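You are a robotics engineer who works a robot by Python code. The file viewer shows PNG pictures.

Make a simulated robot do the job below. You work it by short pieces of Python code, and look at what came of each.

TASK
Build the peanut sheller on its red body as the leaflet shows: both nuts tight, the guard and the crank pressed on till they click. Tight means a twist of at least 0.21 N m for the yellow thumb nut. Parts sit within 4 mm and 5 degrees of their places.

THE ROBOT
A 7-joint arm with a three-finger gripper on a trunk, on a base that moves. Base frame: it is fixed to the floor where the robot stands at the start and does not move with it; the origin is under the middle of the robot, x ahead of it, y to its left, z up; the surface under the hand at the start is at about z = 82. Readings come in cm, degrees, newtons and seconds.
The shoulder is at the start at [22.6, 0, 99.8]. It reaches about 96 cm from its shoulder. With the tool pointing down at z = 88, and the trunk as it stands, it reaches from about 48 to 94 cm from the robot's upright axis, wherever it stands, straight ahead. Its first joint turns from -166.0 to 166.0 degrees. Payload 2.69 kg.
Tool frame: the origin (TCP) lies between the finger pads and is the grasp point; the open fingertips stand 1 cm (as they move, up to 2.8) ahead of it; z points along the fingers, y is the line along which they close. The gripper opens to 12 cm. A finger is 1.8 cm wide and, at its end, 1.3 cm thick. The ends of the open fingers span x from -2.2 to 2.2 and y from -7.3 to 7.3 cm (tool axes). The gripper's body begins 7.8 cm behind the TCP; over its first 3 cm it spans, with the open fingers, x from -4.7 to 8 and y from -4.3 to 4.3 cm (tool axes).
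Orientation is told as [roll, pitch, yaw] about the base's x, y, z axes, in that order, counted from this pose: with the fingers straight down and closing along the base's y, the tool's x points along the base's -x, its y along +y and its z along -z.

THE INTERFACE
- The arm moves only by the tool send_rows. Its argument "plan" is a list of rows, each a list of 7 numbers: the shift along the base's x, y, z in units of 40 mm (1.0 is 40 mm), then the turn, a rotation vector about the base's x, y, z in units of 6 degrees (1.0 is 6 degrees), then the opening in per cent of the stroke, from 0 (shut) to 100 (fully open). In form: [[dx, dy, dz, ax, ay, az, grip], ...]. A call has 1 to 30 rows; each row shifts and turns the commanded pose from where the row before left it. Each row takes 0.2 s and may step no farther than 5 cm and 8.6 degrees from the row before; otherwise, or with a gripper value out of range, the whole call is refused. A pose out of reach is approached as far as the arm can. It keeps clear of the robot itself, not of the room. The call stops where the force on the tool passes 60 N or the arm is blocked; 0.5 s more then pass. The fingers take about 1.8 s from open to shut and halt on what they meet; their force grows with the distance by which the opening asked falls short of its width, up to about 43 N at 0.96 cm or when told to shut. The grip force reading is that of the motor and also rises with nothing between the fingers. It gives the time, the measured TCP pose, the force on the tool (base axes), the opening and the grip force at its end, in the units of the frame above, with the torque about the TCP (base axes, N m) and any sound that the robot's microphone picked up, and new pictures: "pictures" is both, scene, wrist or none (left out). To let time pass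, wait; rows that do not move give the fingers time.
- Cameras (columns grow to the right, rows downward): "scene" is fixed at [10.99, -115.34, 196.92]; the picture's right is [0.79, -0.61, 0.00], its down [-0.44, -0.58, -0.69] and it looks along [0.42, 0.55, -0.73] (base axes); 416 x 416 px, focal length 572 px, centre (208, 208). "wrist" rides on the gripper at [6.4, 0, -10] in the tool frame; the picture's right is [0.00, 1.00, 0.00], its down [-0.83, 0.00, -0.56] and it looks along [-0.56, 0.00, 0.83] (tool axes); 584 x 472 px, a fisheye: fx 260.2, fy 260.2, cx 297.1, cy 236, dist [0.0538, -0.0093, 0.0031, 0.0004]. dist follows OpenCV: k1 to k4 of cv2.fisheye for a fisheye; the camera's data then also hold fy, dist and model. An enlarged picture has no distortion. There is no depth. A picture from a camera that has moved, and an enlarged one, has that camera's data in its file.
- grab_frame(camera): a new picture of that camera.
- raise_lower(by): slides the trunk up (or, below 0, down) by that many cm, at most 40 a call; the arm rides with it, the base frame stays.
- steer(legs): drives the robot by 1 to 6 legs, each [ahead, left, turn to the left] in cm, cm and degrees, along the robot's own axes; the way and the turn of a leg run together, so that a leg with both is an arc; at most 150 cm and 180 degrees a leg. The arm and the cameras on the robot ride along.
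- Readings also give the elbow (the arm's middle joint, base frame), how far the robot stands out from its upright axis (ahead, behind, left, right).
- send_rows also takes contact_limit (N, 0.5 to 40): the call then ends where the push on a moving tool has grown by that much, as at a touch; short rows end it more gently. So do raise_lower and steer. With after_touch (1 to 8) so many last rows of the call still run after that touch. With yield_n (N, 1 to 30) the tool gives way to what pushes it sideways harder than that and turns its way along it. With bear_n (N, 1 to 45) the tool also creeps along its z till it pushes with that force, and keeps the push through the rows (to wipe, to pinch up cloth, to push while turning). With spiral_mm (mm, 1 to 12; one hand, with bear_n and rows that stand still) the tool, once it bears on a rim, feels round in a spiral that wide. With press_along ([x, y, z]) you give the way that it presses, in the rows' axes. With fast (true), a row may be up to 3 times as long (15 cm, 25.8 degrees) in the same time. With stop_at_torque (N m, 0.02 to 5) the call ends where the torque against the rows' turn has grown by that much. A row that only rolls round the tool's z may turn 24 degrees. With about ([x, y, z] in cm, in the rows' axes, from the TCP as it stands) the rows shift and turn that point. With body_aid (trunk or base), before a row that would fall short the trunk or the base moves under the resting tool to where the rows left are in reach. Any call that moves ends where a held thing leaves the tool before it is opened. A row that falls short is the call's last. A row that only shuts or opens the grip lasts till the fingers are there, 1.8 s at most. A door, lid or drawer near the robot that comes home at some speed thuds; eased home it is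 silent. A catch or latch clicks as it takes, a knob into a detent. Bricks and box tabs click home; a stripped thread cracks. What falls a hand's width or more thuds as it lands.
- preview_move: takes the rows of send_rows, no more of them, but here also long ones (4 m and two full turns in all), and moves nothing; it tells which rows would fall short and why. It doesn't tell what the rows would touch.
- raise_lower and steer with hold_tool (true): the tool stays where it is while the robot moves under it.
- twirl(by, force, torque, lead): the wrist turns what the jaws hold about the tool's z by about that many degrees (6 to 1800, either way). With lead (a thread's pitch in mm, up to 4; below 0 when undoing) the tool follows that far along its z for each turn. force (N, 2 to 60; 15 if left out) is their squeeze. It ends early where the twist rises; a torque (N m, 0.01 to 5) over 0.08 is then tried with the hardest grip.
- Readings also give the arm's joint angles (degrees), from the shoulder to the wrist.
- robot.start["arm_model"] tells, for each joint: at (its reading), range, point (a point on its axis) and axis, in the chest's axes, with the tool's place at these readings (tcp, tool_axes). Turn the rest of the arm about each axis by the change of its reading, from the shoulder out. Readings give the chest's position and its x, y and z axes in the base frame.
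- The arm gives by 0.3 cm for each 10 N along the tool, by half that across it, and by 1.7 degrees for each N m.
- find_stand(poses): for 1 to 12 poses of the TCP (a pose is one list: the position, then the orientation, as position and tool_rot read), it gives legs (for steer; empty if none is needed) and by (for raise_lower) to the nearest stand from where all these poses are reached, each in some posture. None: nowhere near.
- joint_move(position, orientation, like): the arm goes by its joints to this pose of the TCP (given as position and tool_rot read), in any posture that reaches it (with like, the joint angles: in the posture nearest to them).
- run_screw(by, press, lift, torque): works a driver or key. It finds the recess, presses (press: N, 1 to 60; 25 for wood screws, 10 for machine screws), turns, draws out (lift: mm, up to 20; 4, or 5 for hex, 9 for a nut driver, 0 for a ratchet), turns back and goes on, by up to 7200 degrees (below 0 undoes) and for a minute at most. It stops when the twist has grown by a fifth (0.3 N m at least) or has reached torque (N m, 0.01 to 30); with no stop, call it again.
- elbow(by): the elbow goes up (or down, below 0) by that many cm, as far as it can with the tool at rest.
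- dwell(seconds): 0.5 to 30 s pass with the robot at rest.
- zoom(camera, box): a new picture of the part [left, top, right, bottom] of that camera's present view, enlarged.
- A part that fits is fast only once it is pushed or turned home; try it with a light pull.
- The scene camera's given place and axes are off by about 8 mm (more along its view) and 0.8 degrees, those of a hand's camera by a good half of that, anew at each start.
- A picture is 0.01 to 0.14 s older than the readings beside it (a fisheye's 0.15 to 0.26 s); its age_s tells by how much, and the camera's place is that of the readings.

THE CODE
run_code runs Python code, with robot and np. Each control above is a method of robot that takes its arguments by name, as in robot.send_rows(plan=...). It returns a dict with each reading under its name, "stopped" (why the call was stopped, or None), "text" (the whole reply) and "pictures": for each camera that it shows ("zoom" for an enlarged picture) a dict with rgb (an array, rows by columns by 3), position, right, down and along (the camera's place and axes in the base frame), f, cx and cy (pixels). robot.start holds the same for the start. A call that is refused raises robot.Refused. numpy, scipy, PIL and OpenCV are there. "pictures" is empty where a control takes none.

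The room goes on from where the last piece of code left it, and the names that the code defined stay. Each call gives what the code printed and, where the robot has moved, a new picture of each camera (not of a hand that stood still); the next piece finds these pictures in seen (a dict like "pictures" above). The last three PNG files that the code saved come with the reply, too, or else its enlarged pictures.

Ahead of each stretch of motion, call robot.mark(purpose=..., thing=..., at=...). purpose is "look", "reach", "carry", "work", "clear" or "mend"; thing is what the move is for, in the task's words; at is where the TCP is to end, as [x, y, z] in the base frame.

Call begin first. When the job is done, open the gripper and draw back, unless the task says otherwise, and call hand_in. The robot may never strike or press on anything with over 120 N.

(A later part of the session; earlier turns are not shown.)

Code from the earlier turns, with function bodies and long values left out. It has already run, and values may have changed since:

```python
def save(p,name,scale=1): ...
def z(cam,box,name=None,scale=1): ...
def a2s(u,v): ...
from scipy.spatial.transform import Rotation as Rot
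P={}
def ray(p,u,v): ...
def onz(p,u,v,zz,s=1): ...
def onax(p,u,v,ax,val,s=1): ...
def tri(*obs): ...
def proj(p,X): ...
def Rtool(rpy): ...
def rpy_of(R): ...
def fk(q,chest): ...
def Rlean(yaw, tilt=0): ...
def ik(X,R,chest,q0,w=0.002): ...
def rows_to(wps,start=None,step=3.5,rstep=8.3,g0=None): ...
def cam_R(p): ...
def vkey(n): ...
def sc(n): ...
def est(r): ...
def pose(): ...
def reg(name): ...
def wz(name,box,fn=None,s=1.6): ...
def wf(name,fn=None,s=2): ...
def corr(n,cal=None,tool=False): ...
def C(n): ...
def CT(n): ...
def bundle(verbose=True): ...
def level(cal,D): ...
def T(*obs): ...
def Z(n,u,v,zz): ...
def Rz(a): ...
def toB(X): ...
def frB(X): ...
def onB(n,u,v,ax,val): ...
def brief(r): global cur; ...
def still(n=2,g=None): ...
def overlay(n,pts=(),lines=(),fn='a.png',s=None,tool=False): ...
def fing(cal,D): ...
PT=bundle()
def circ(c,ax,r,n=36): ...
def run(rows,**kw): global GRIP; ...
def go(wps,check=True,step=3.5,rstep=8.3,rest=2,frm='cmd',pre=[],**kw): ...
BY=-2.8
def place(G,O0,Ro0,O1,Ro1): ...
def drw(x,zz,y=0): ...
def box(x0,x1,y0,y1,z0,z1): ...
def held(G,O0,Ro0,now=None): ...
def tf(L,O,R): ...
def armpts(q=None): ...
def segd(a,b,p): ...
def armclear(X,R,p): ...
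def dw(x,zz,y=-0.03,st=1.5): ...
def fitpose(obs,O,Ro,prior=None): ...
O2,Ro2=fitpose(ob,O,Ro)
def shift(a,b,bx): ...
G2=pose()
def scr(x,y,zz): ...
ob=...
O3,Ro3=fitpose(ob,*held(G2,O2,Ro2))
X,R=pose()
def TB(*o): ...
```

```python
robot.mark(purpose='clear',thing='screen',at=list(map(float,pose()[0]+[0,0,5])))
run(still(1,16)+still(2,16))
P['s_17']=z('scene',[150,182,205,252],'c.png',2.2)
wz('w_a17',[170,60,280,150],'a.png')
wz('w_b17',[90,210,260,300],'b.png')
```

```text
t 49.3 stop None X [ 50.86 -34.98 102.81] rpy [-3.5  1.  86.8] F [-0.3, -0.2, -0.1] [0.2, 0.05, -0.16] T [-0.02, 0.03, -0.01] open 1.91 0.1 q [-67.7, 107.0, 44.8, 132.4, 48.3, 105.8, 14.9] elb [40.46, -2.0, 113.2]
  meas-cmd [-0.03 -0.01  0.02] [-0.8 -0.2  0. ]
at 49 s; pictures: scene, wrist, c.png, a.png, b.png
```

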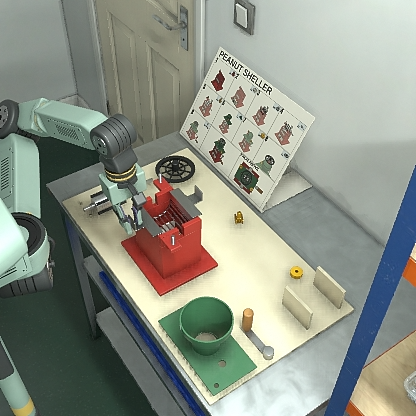

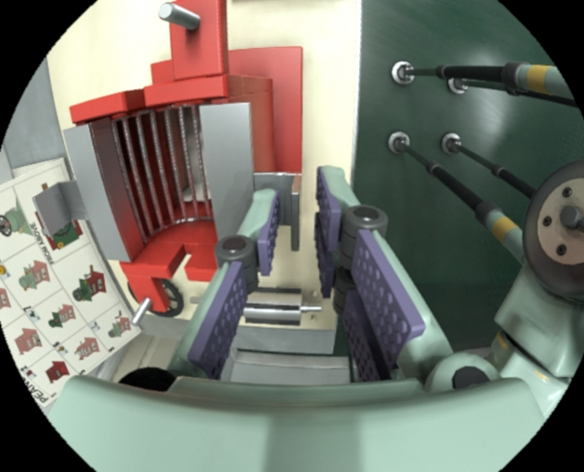

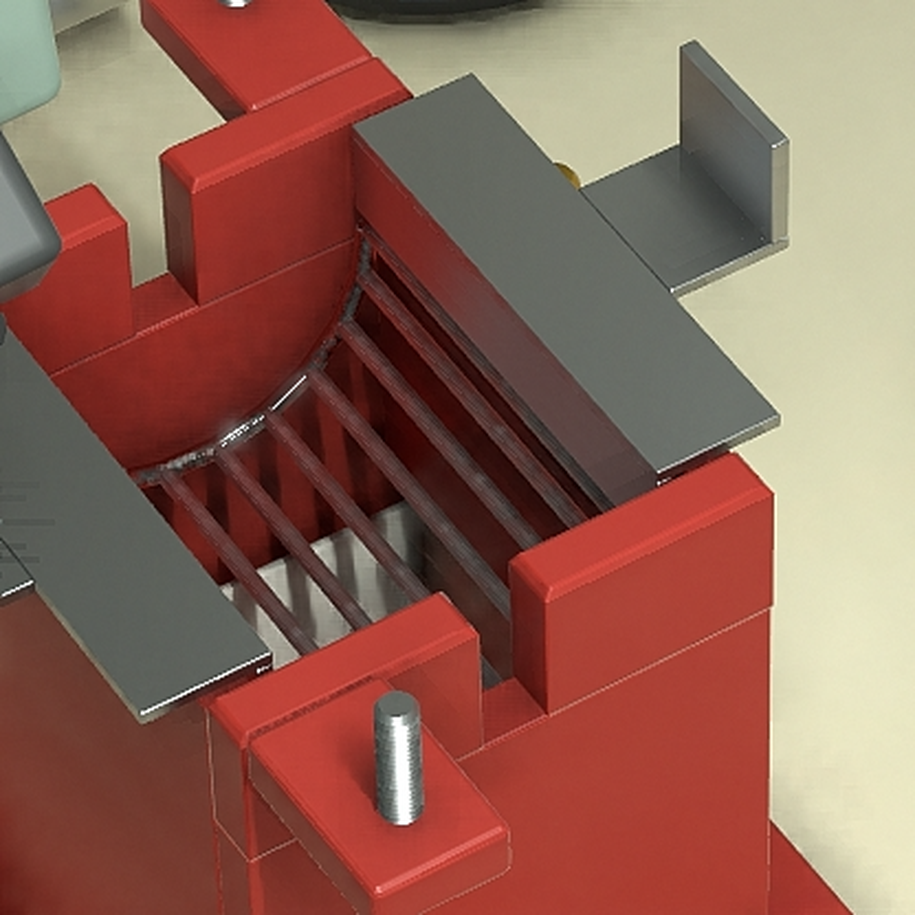

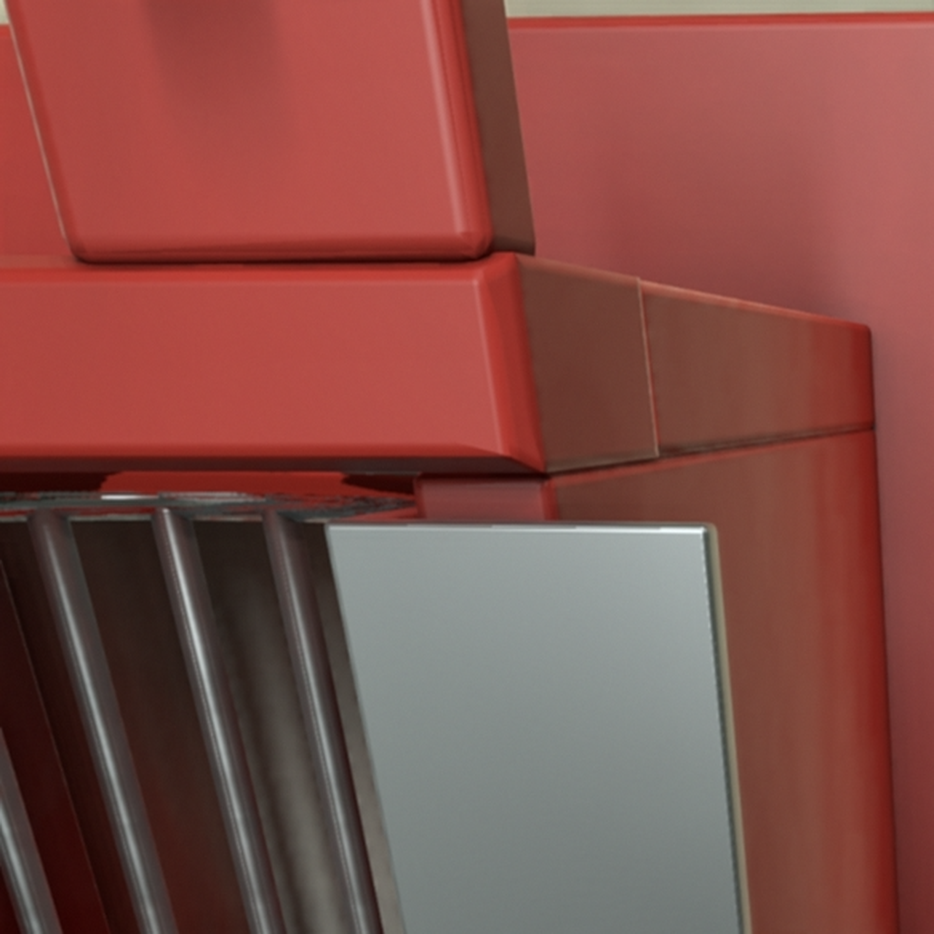

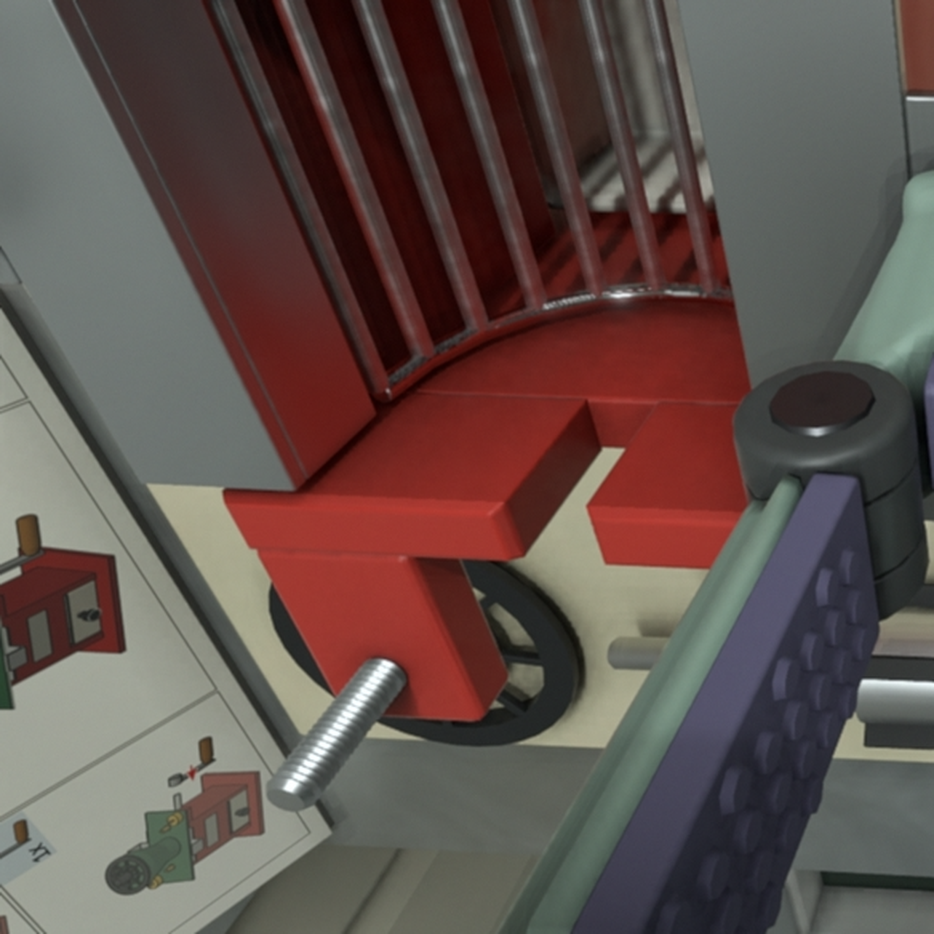

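```python
ob=[('s_17',779,416,[6.56,-5.28,0]),('s_17',657,472,[4,-5.28,0]),('s_17',471,74,[6.56,5.28,0]),('s_17',353,125,[4,5.28,0]),('s_17',271,653,[-4,-5.28,0]),('s_17',140,711,[-6.56,-5.28,0]),('w_a17',324,523,[-4,-5.28,0]),('w_a17',709,527,[-6.56,-5.28,0]),('w_b17',294,490,[4,5.28,0]),('w_b17',147,485,[6.56,5.28,0])]
O3,Ro3=fitpose(ob,frB([0,0,99.8]),Rz(BY));print(toB(O3))
a=T(('w_rot0',449,151),('w_body2b',843,581),('s_rot',88,647));b=T(('w_rot6',627,729),('w_guard4',640,758),('w_rot0',313,806),('s_rot',741,364))
print(a,b)
A0,B0=a[0],b[0];u=(B0-A0)/np.linalg.norm(B0-A0);print(np.linalg.norm(B0-A0),np.degrees(np.arctan2(u[1],u[0])),u)
Rr=Rz(np.degrees(np.arctan2(u[1],u[0])))
for n,o in {'up- near':[('w_rot0',366,287),('w_body2b',751,602),('s_rot',204,585)],'up- near2':[('w_rot0',350,294),('w_body2b',751,582),('s_rot',213,608)],'up- far':[('w_rot0',297,581),('w_body2b',460,590),('s_rot',489,488)],'up+ near':[('w_rot0',526,301),('w_body2b',746,682),('s_rot',146,513)],'up+ far':[('w_rot0',456,587),('w_body2b',464,691),('s_rot',418,393)],'low- near':[('w_rot0',326,244),('w_body2b',736,492),('s_rot',233,697)]}.items():
    X,e=T(*o);print(n,Rr.T@(X-A0),e)
```

```text
fit [-0.05 -0.1   0.23 -0.34  0.96 -0.41] rms 1.39
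[ -0.05  -0.1  100.03]
(array([ 49.48, -10.39,  85.66]), [0.02, 0.04, 0.03]) (array([ 70.73, -11.17,  85.58]), [0.05, 0.06, 0.09, 0.13])
21.26446096189603 -2.1021483909687526 [ 1.   -0.04 -0.  ]
up- near [ 3.02 -1.89  2.26] [0.24, 0.19, 0.09]
up- near2 [ 3.1  -2.28  1.87] [0.07, 0.09, 0.13]
up- far [11.62 -2.35  1.9 ] [0.0, 0.07, 0.07]
up+ near [3.12 2.14 1.89] [0.03, 0.04, 0.06]
up+ far [11.75  2.22  1.84] [0.07, 0.05, 0.09]
low- near [ 3.11 -2.26 -1.79] [0.01, 0.05, 0.05]
at 49 s; pictures: none, as the robot has not moved
```

```python
RO0=A0+u*7.4;RO0[2]=85.62;RR0=Rr
Xr=RO0+u*0.3;Xr[2]=87.35;Rrg=Rlean(177.9)
X,R=pose()
robot.mark(purpose='reach',thing='rotor',at=list(map(float,Xr)))
go([(X+[-0.1,0,4.5],None,18,2.3),([52,-24,106],Rlean(125),35),(Xr+[-0.5,-1.5,11],Rlean(170),52),(Xr+[0,0,7],Rrg,55)],rest=3)
wf('w18')
wz('w_rot18',[190,60,400,300],'a.png')
wz('w_body18',[390,60,584,330],'b.png')
```

```text
t 53.0 stop None X [ 57.17 -10.62  94.34] rpy [ -0.    0.4 177.9] F [-0.4, 0.4, -0.1] [-0.02, 0.25, -0.26] T [0.01, 0.0, 0.01] open 6.64 0.0 q [-99.7, 109.7, 71.8, 120.2, 64.0, 94.5, -22.7] elb [23.3, 1.4, 113.06]
  meas-cmd [-0.    0.05 -0.01] [-0.  -0.4 -0. ]
at 53 s; pictures: scene, wrist, a.png, b.png
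```

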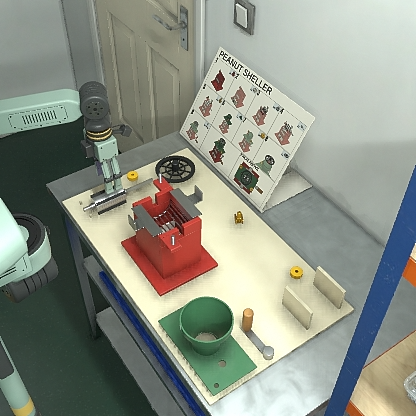

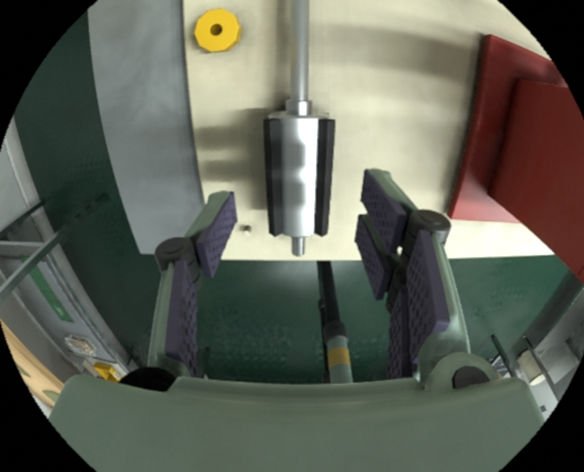

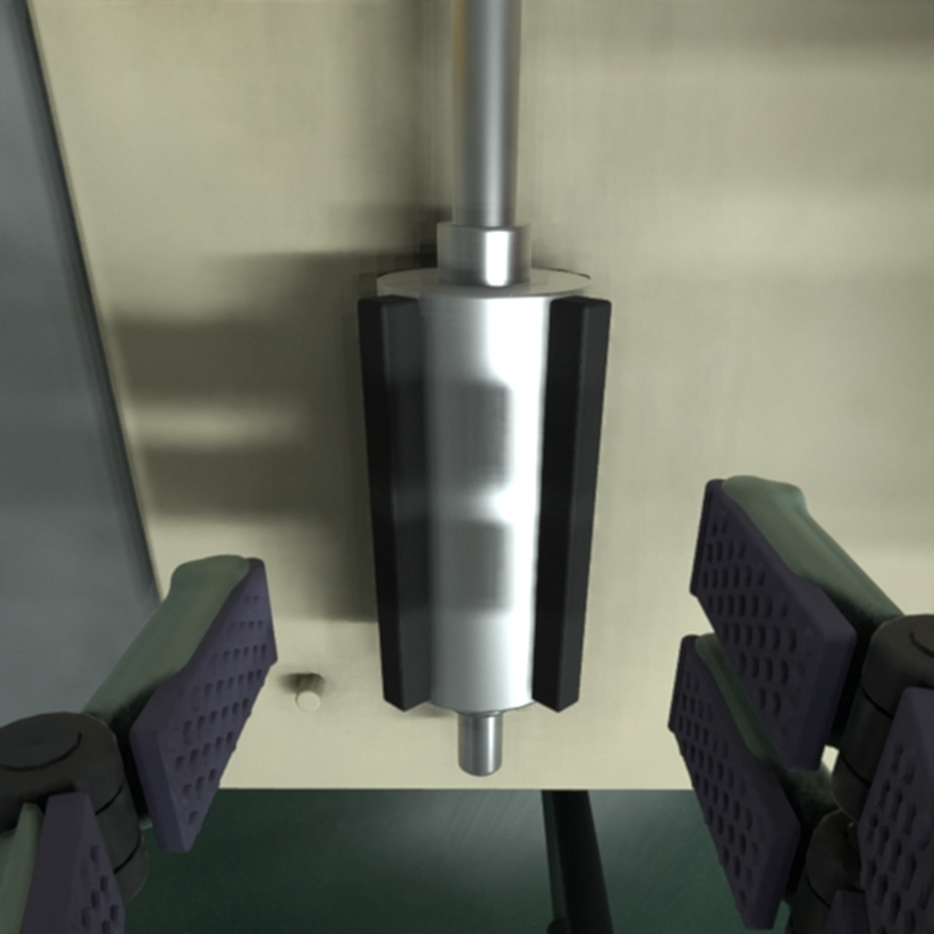

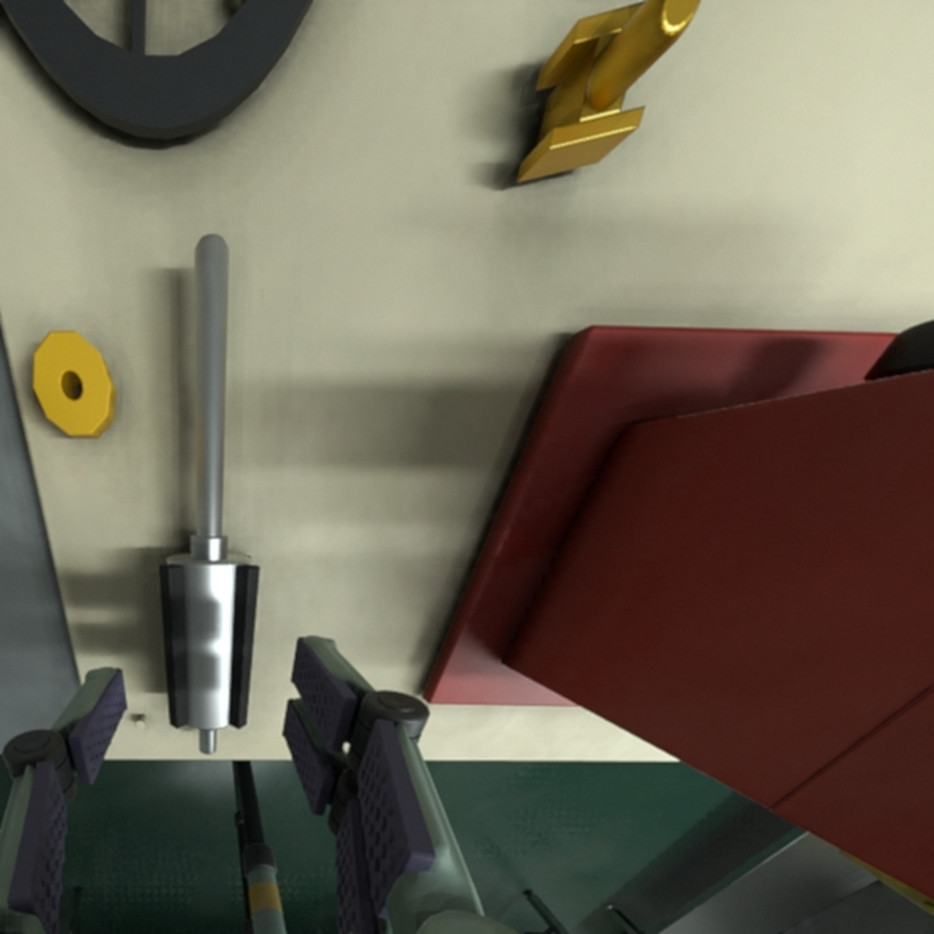

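```python
ex=[1,0,0]
ROT=[circ([s,0,0],ex,r) for s,r in ((-7.4,.5),(-5.15,.85),(5.15,.85),(-4.3,2.15),(4.3,2.15),(13.86,.5))]+[np.array([[-4.3,a,b],[4.3,a,b]]) for a,b in ((2.25,1.87),(-2.25,1.87),(1.87,2.25),(-1.87,2.25))]+[np.array([[-7.4,a,0],[13.86,a,0]]) for a in (.5,-.5)]
overlay('w_rot18',[],tf(ROT,RO0,RR0),'a.png')
print([RR0.T@(Z('w_rot18',a,b,87.49)-RO0) for a,b in ((358,301),(611,302),(385,700),(579,701))])
print('drum',[RR0.T@(Z('w_rot18',a,b,85.62)-RO0) for a,b in ((377,282),(591,283))],'collar',[RR0.T@(Z('w_rot18',a,b,85.62)-RO0) for a,b in ((437,226),(532,226))],'shaft',[RR0.T@(Z('w_rot18',a,b,85.62)-RO0) for a,b in ((452,200),(517,200),(452,10),(522,10),(458,760),(502,760))])
print(Z('w_body18',72,385,85.02),PT['nut1'])
```

```text
[array([4.22, 2.25, 1.87]), array([ 4.23, -2.29,  1.87]), array([-4.27,  2.22,  1.87]), array([-4.27, -2.32,  1.87])]
drum [array([4.31, 2.09, 0.  ]), array([ 4.31, -2.12,  0.  ])] collar [array([5.27, 0.89, 0.  ]), array([ 5.28, -0.92,  0.  ])] shaft [array([5.7, 0.6, 0. ]), array([ 5.71, -0.62,  0.  ]), array([8.48, 0.57, 0.  ]), array([ 8.49, -0.62,  0.  ]), array([-7.4 ,  0.57,  0.  ]), array([-7.39, -0.63,  0.  ])]
[67.7  -5.39 85.02] [67.72 -5.4  85.02]
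at 53 s; pictures: a.png
```

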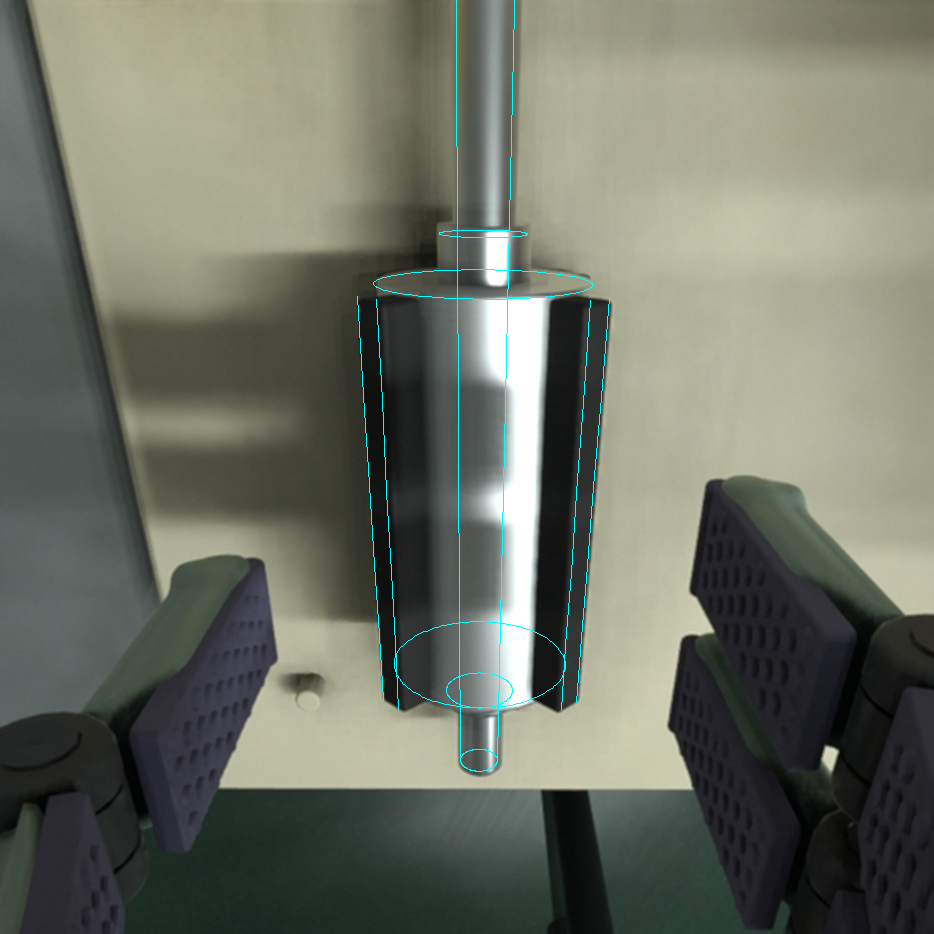

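```python
Xr[2]=87.6
go([(Xr+[0,0,2],Rrg,50,2.5),(Xr,Rrg,47,1)],contact_limit=6,rest=0)
run(still(1,0)+still(2,0))
G_rot=pose()
wz('w_rot19',[190,60,400,300])
overlay('w_rot19',[],tf(ROT,RO0,RR0),'a.png')
```

```text
t 56.1 stop None X [ 57.11 -10.6   87.63] rpy [ -0.    0.3 177.9] F [-0.5, 0.1, 0.2] None T [0.05, 0.01, -0.01] open 5.67 0.1 q [-99.6, 105.6, 79.7, 124.7, 71.5, 89.1, -24.3] elb [23.17, 2.64, 110.48]
  meas-cmd [-0.06  0.07  0.03] [ 0.  -0.3 -0. ]
t 57.4 stop None X [ 57.13 -10.68  87.64] rpy [  0.1   0.8 177.8] F [0.5, 0.0, 0.7] [0.02, -0.41, 0.11] T [-0.08, 0.22, 0.03] open 4.56 41.5 q [-99.8, 105.4, 79.5, 125.0, 71.6, 88.8, -24.3] elb [23.1, 2.73, 110.11]
  meas-cmd [-0.04 -0.    0.04] [-0.2 -0.8 -0.1]
at 57 s; pictures: scene, wrist, a.png
```

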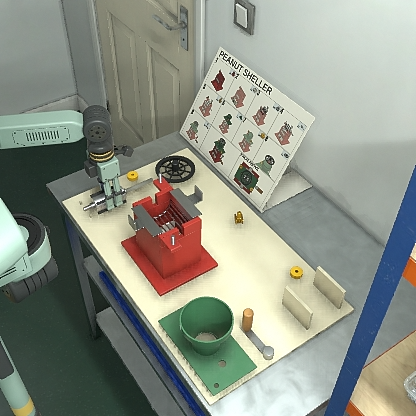

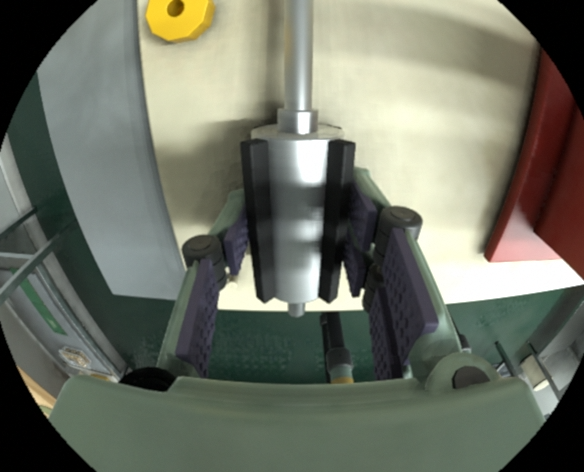

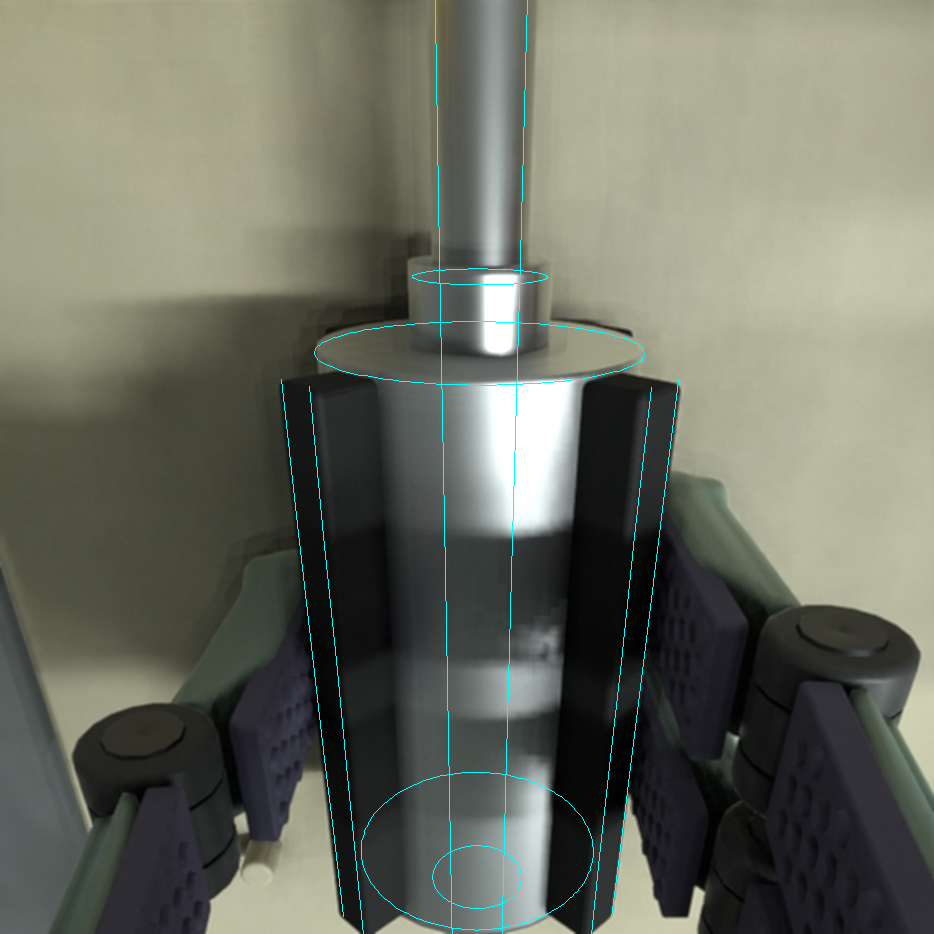

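```python
BO=np.array([-0.03,-0.06,0])
def rot(x,y,zz,yaw=0): return place(G_rot,RO0,RR0,frB(BO+[x,y,zz]),Rz(BY+90+yaw))
robot.mark(purpose='carry',thing='rotor',at=list(map(float,rot(0,0,97.2)[0])))
X=G_rot[0]
Rl=Rlean(177.9)
wps=[(X+[0,0,2],Rl,0,1),(X+[0,-1,10],Rz(15)@Rl,0,3),(*rot(-2.5,17,105.3,-45),0,3),(*rot(-0.3,4,106.2,-5),0,3),(*rot(0,0,104.8),0,2),(*rot(0,0,101.5),0,1.5)]
go(wps,rest=3)
O,Ro=held(G_rot,RO0,RR0);print(toB(O),Rot.from_matrix(Rz(-BY-90)@Ro).as_rotvec(degrees=True))
wz('w_rot20',[200,10,400,200],'a.png')
wz('w_rot20b',[220,230,380,370],'b.png')
P['s_20']=z('scene',[115,165,225,275],'c.png',2.2)
```

```text
t 62.3 stop None X [ 60.05 -35.22 103.31] rpy [  0.2   1.5 -92.6] F [0.7, -0.3, -5.9] [0.11, 0.35, -4.93] T [-0.01, 0.02, 0.01] open 4.56 41.9 q [-65.4, 119.8, 61.3, 117.0, 51.3, 99.6, -149.6] elb [41.07, -5.64, 119.39]
  meas-cmd [ 0.12  0.06 -0.21] [ 0.7 -0.1  0.3]
[  0.09   0.03 101.29] [-0.08 -0.74  0.29]
at 62 s; pictures: scene, wrist, a.png, b.png, c.png
```

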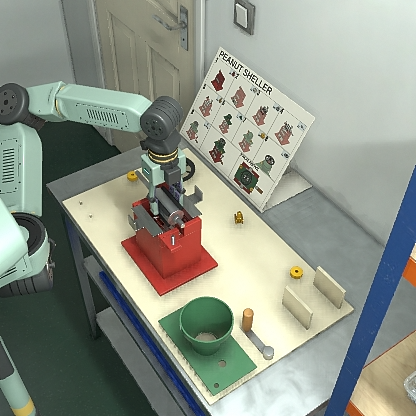

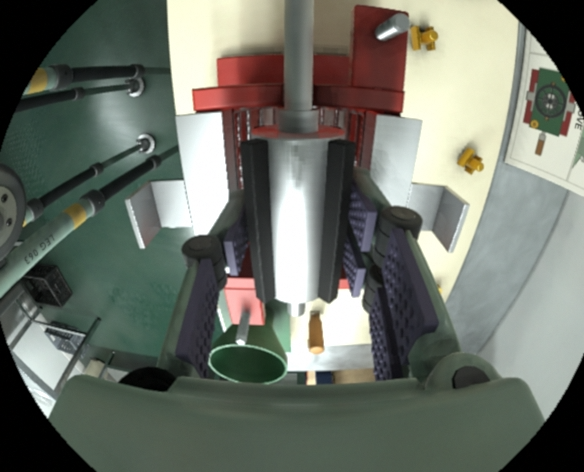

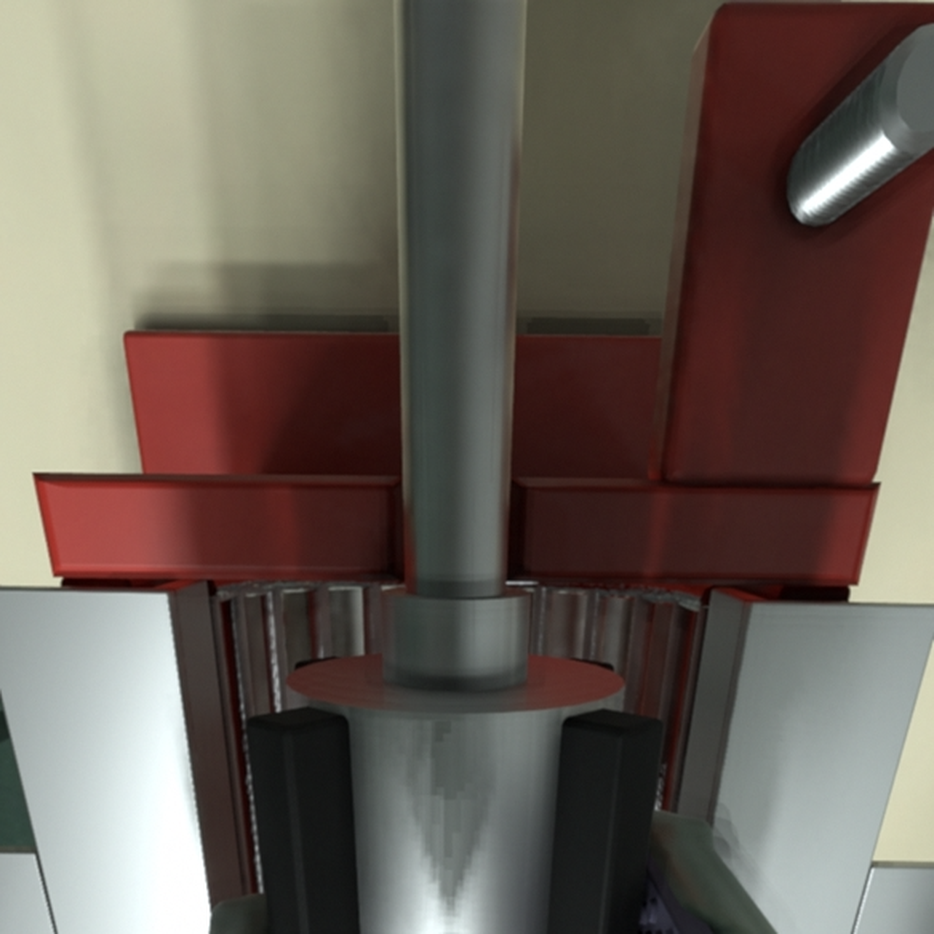

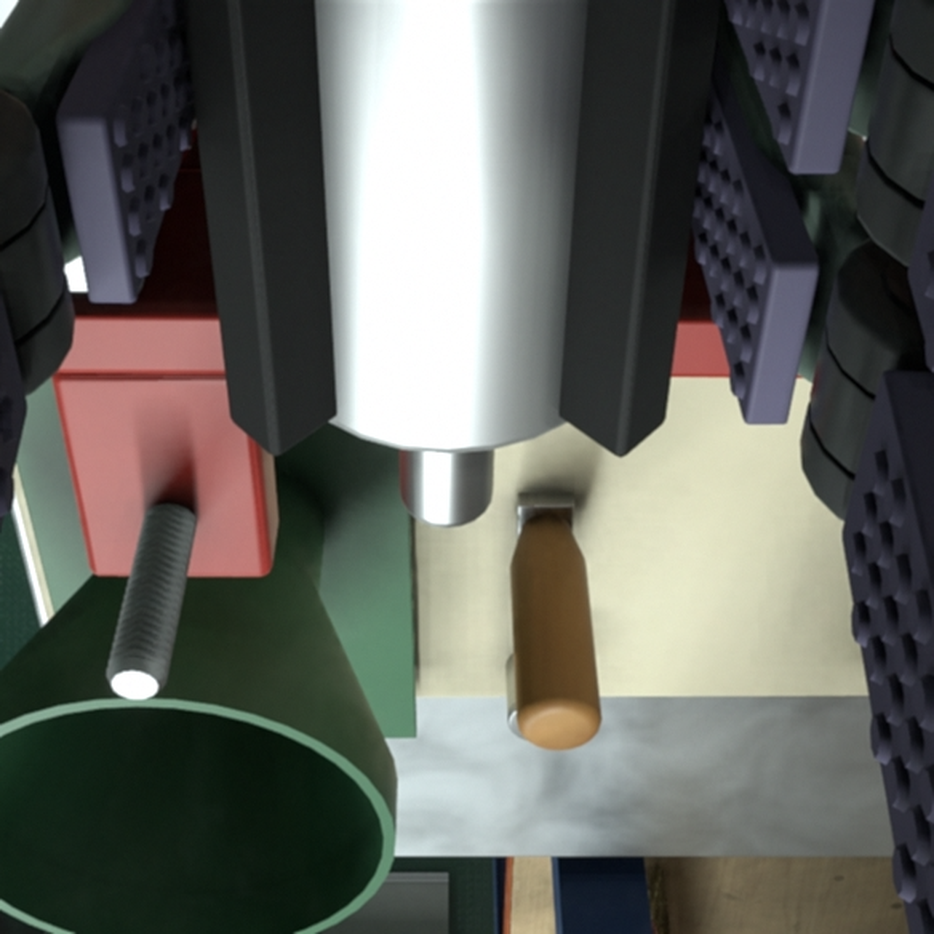

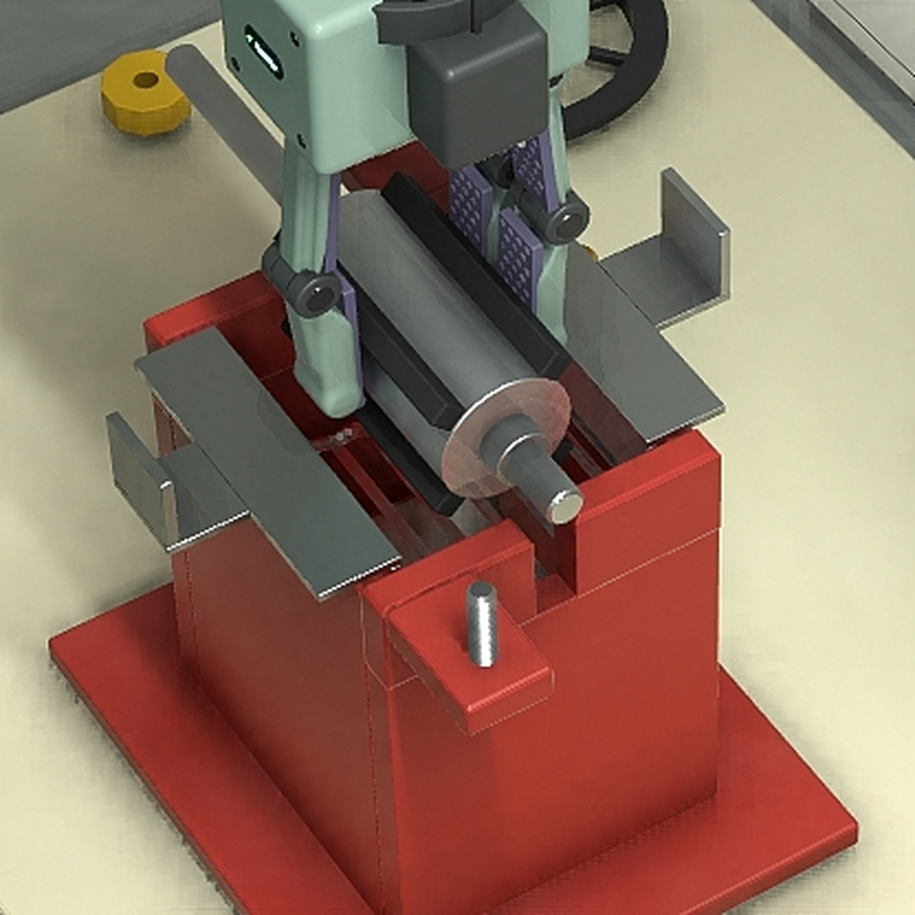

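```python
B=lambda n,u,v,zz: toB(Z(n,u,v,zz))
print('wall',B('w_rot20',34,474,99.7),B('w_rot20',880,482,99.7),B('w_rot20',53,577,99.7),B('w_rot20',858,584,99.7))
print('slot',B('w_rot20',401,481,99.7),B('w_rot20',513,482,99.7))
za=101.35
print('shaft',B('w_rot20',403,520,za),B('w_rot20',511,520,za),B('w_rot20',394,10,za),B('w_rot20',525,10,za))
print('collar',B('w_rot20',383,592,za),B('w_rot20',530,593,za))
print('short',B('w_rot20b',401,490,101.2),B('w_rot20b',493,490,101.2),'scene',B('s_20',567,507,101.2),onB('s_20',567,507,1,-7.37))
print('studM',B('w_rot20b',135,684,102.55),B('w_rot20b',170,514,99.8))
print('flanges',B('w_rot20',168,591,100),B('w_rot20',748,601,100))
wz('w_stud20',[350,0,450,70],'a.png')
wz('w_blk20',[445,135,495,185],'b.png')
```

```text
wall [-5.37  6.53 99.7 ] [ 5.54  6.53 99.7 ] [-5.4   5.36 99.7 ] [ 5.55  5.37 99.7 ]
slot [-0.65  6.5  99.7 ] [ 0.8  6.5 99.7]
shaft [ -0.56   6.09 101.35] [  0.69   6.1  101.35] [ -0.56  10.11 101.35] [  0.65  10.12 101.35]
collar [ -0.81   5.35 101.35] [  0.95   5.35 101.35]
short [ -0.51  -7.46 101.2 ] [  0.68  -7.45 101.2 ] scene [  0.08  -7.2  101.2 ] [ -0.02  -7.37 101.42]
studM [ -3.94  -9.59 102.55] [-3.96 -9.57 99.8 ]
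flanges [ -3.78   5.23 100.  ] [  4.     5.17 100.  ]
at 62 s; pictures: a.png, b.png
```

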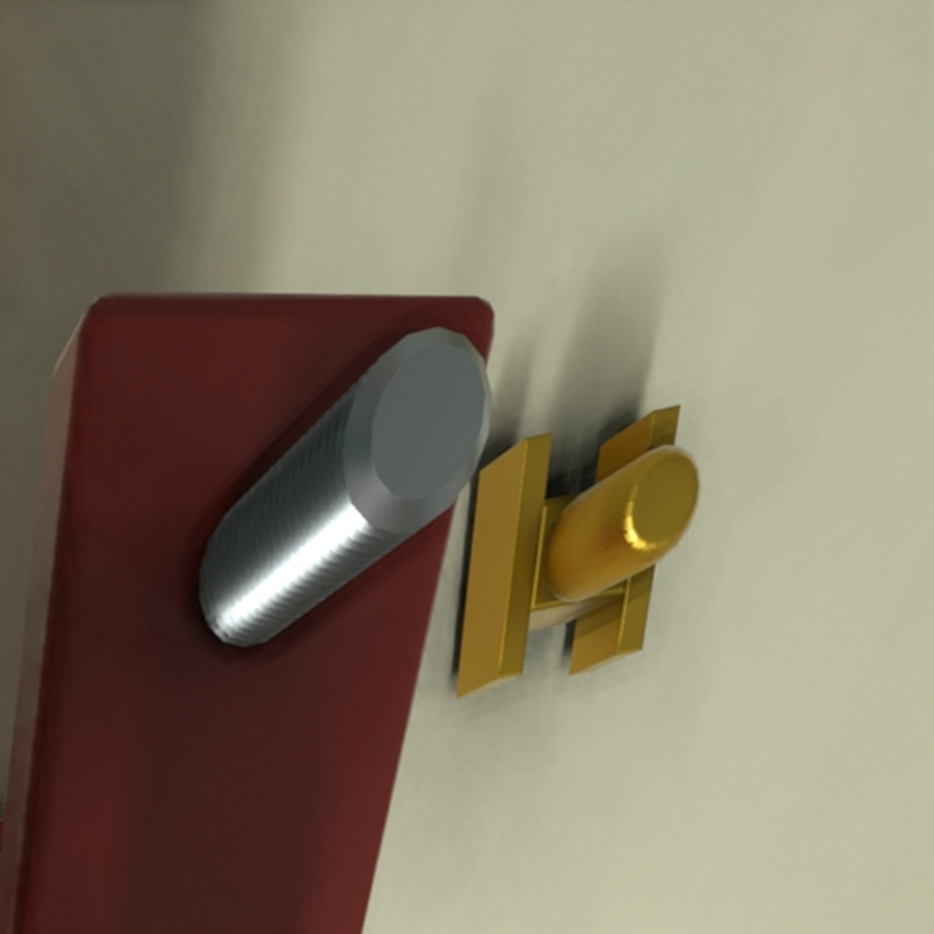

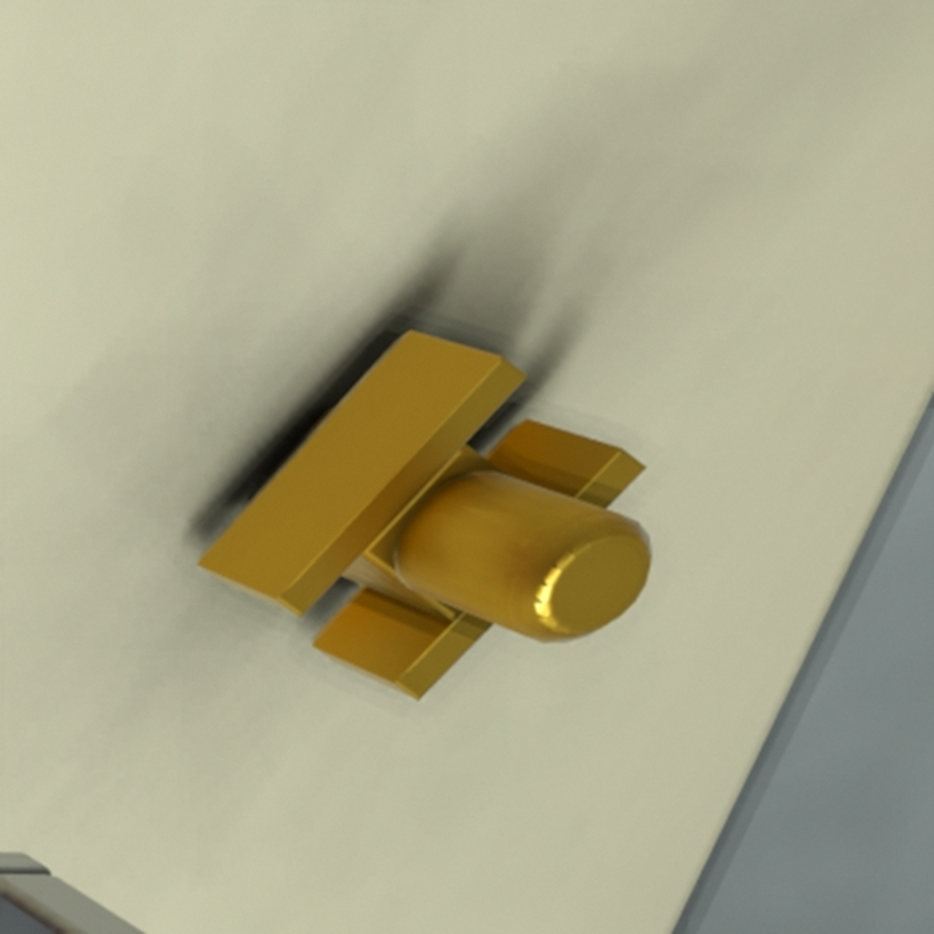

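```python
BO=np.array([0.07,-0.19,0])
r=go([(*rot(0,0,100.8),0,0.5),(*rot(0,0,99.4),0,0.5),(*rot(0,0,97.8),0,0.8),(*rot(0,0,96.7),0,0.3)],frm='meas',contact_limit=6)
O,Ro=held(G_rot,RO0,RR0);print(toB(O),Rot.from_matrix(Rz(-BY-90)@Ro).as_rotvec(degrees=True))
wz('w_rot21',[200,10,400,200],'a.png')
P['s_21']=z('scene',[115,165,225,275],'c.png',2.2)
```

```text
t 65.5 stop stopped in row 12: the force on the tool changed by as much as was asked; the commanded pose now lies on the row's line, as far along as the tool got X [ 60.06 -35.44  99.19] rpy [  0.2   0.8 -93.2] F [-0.5, 0.4, -1.6] None T [0.28, 0.02, 0.05] open 4.56 41.5 q [-65.2, 116.7, 64.9, 121.7, 54.9, 95.6, -150.9] elb [41.72, -5.0, 117.64]
  > stopped in row 12: the force on the tool changed by as much as was asked; the commanded pose now lies on the row's line, as far along as the tool got
  meas-cmd [0.16 0.03 0.26] [ 0.8 -0.2  0.1]
[ 0.12 -0.22 97.17] [-0.12 -0.04 -0.23]
at 66 s; pictures: scene, wrist, a.png, c.png
```

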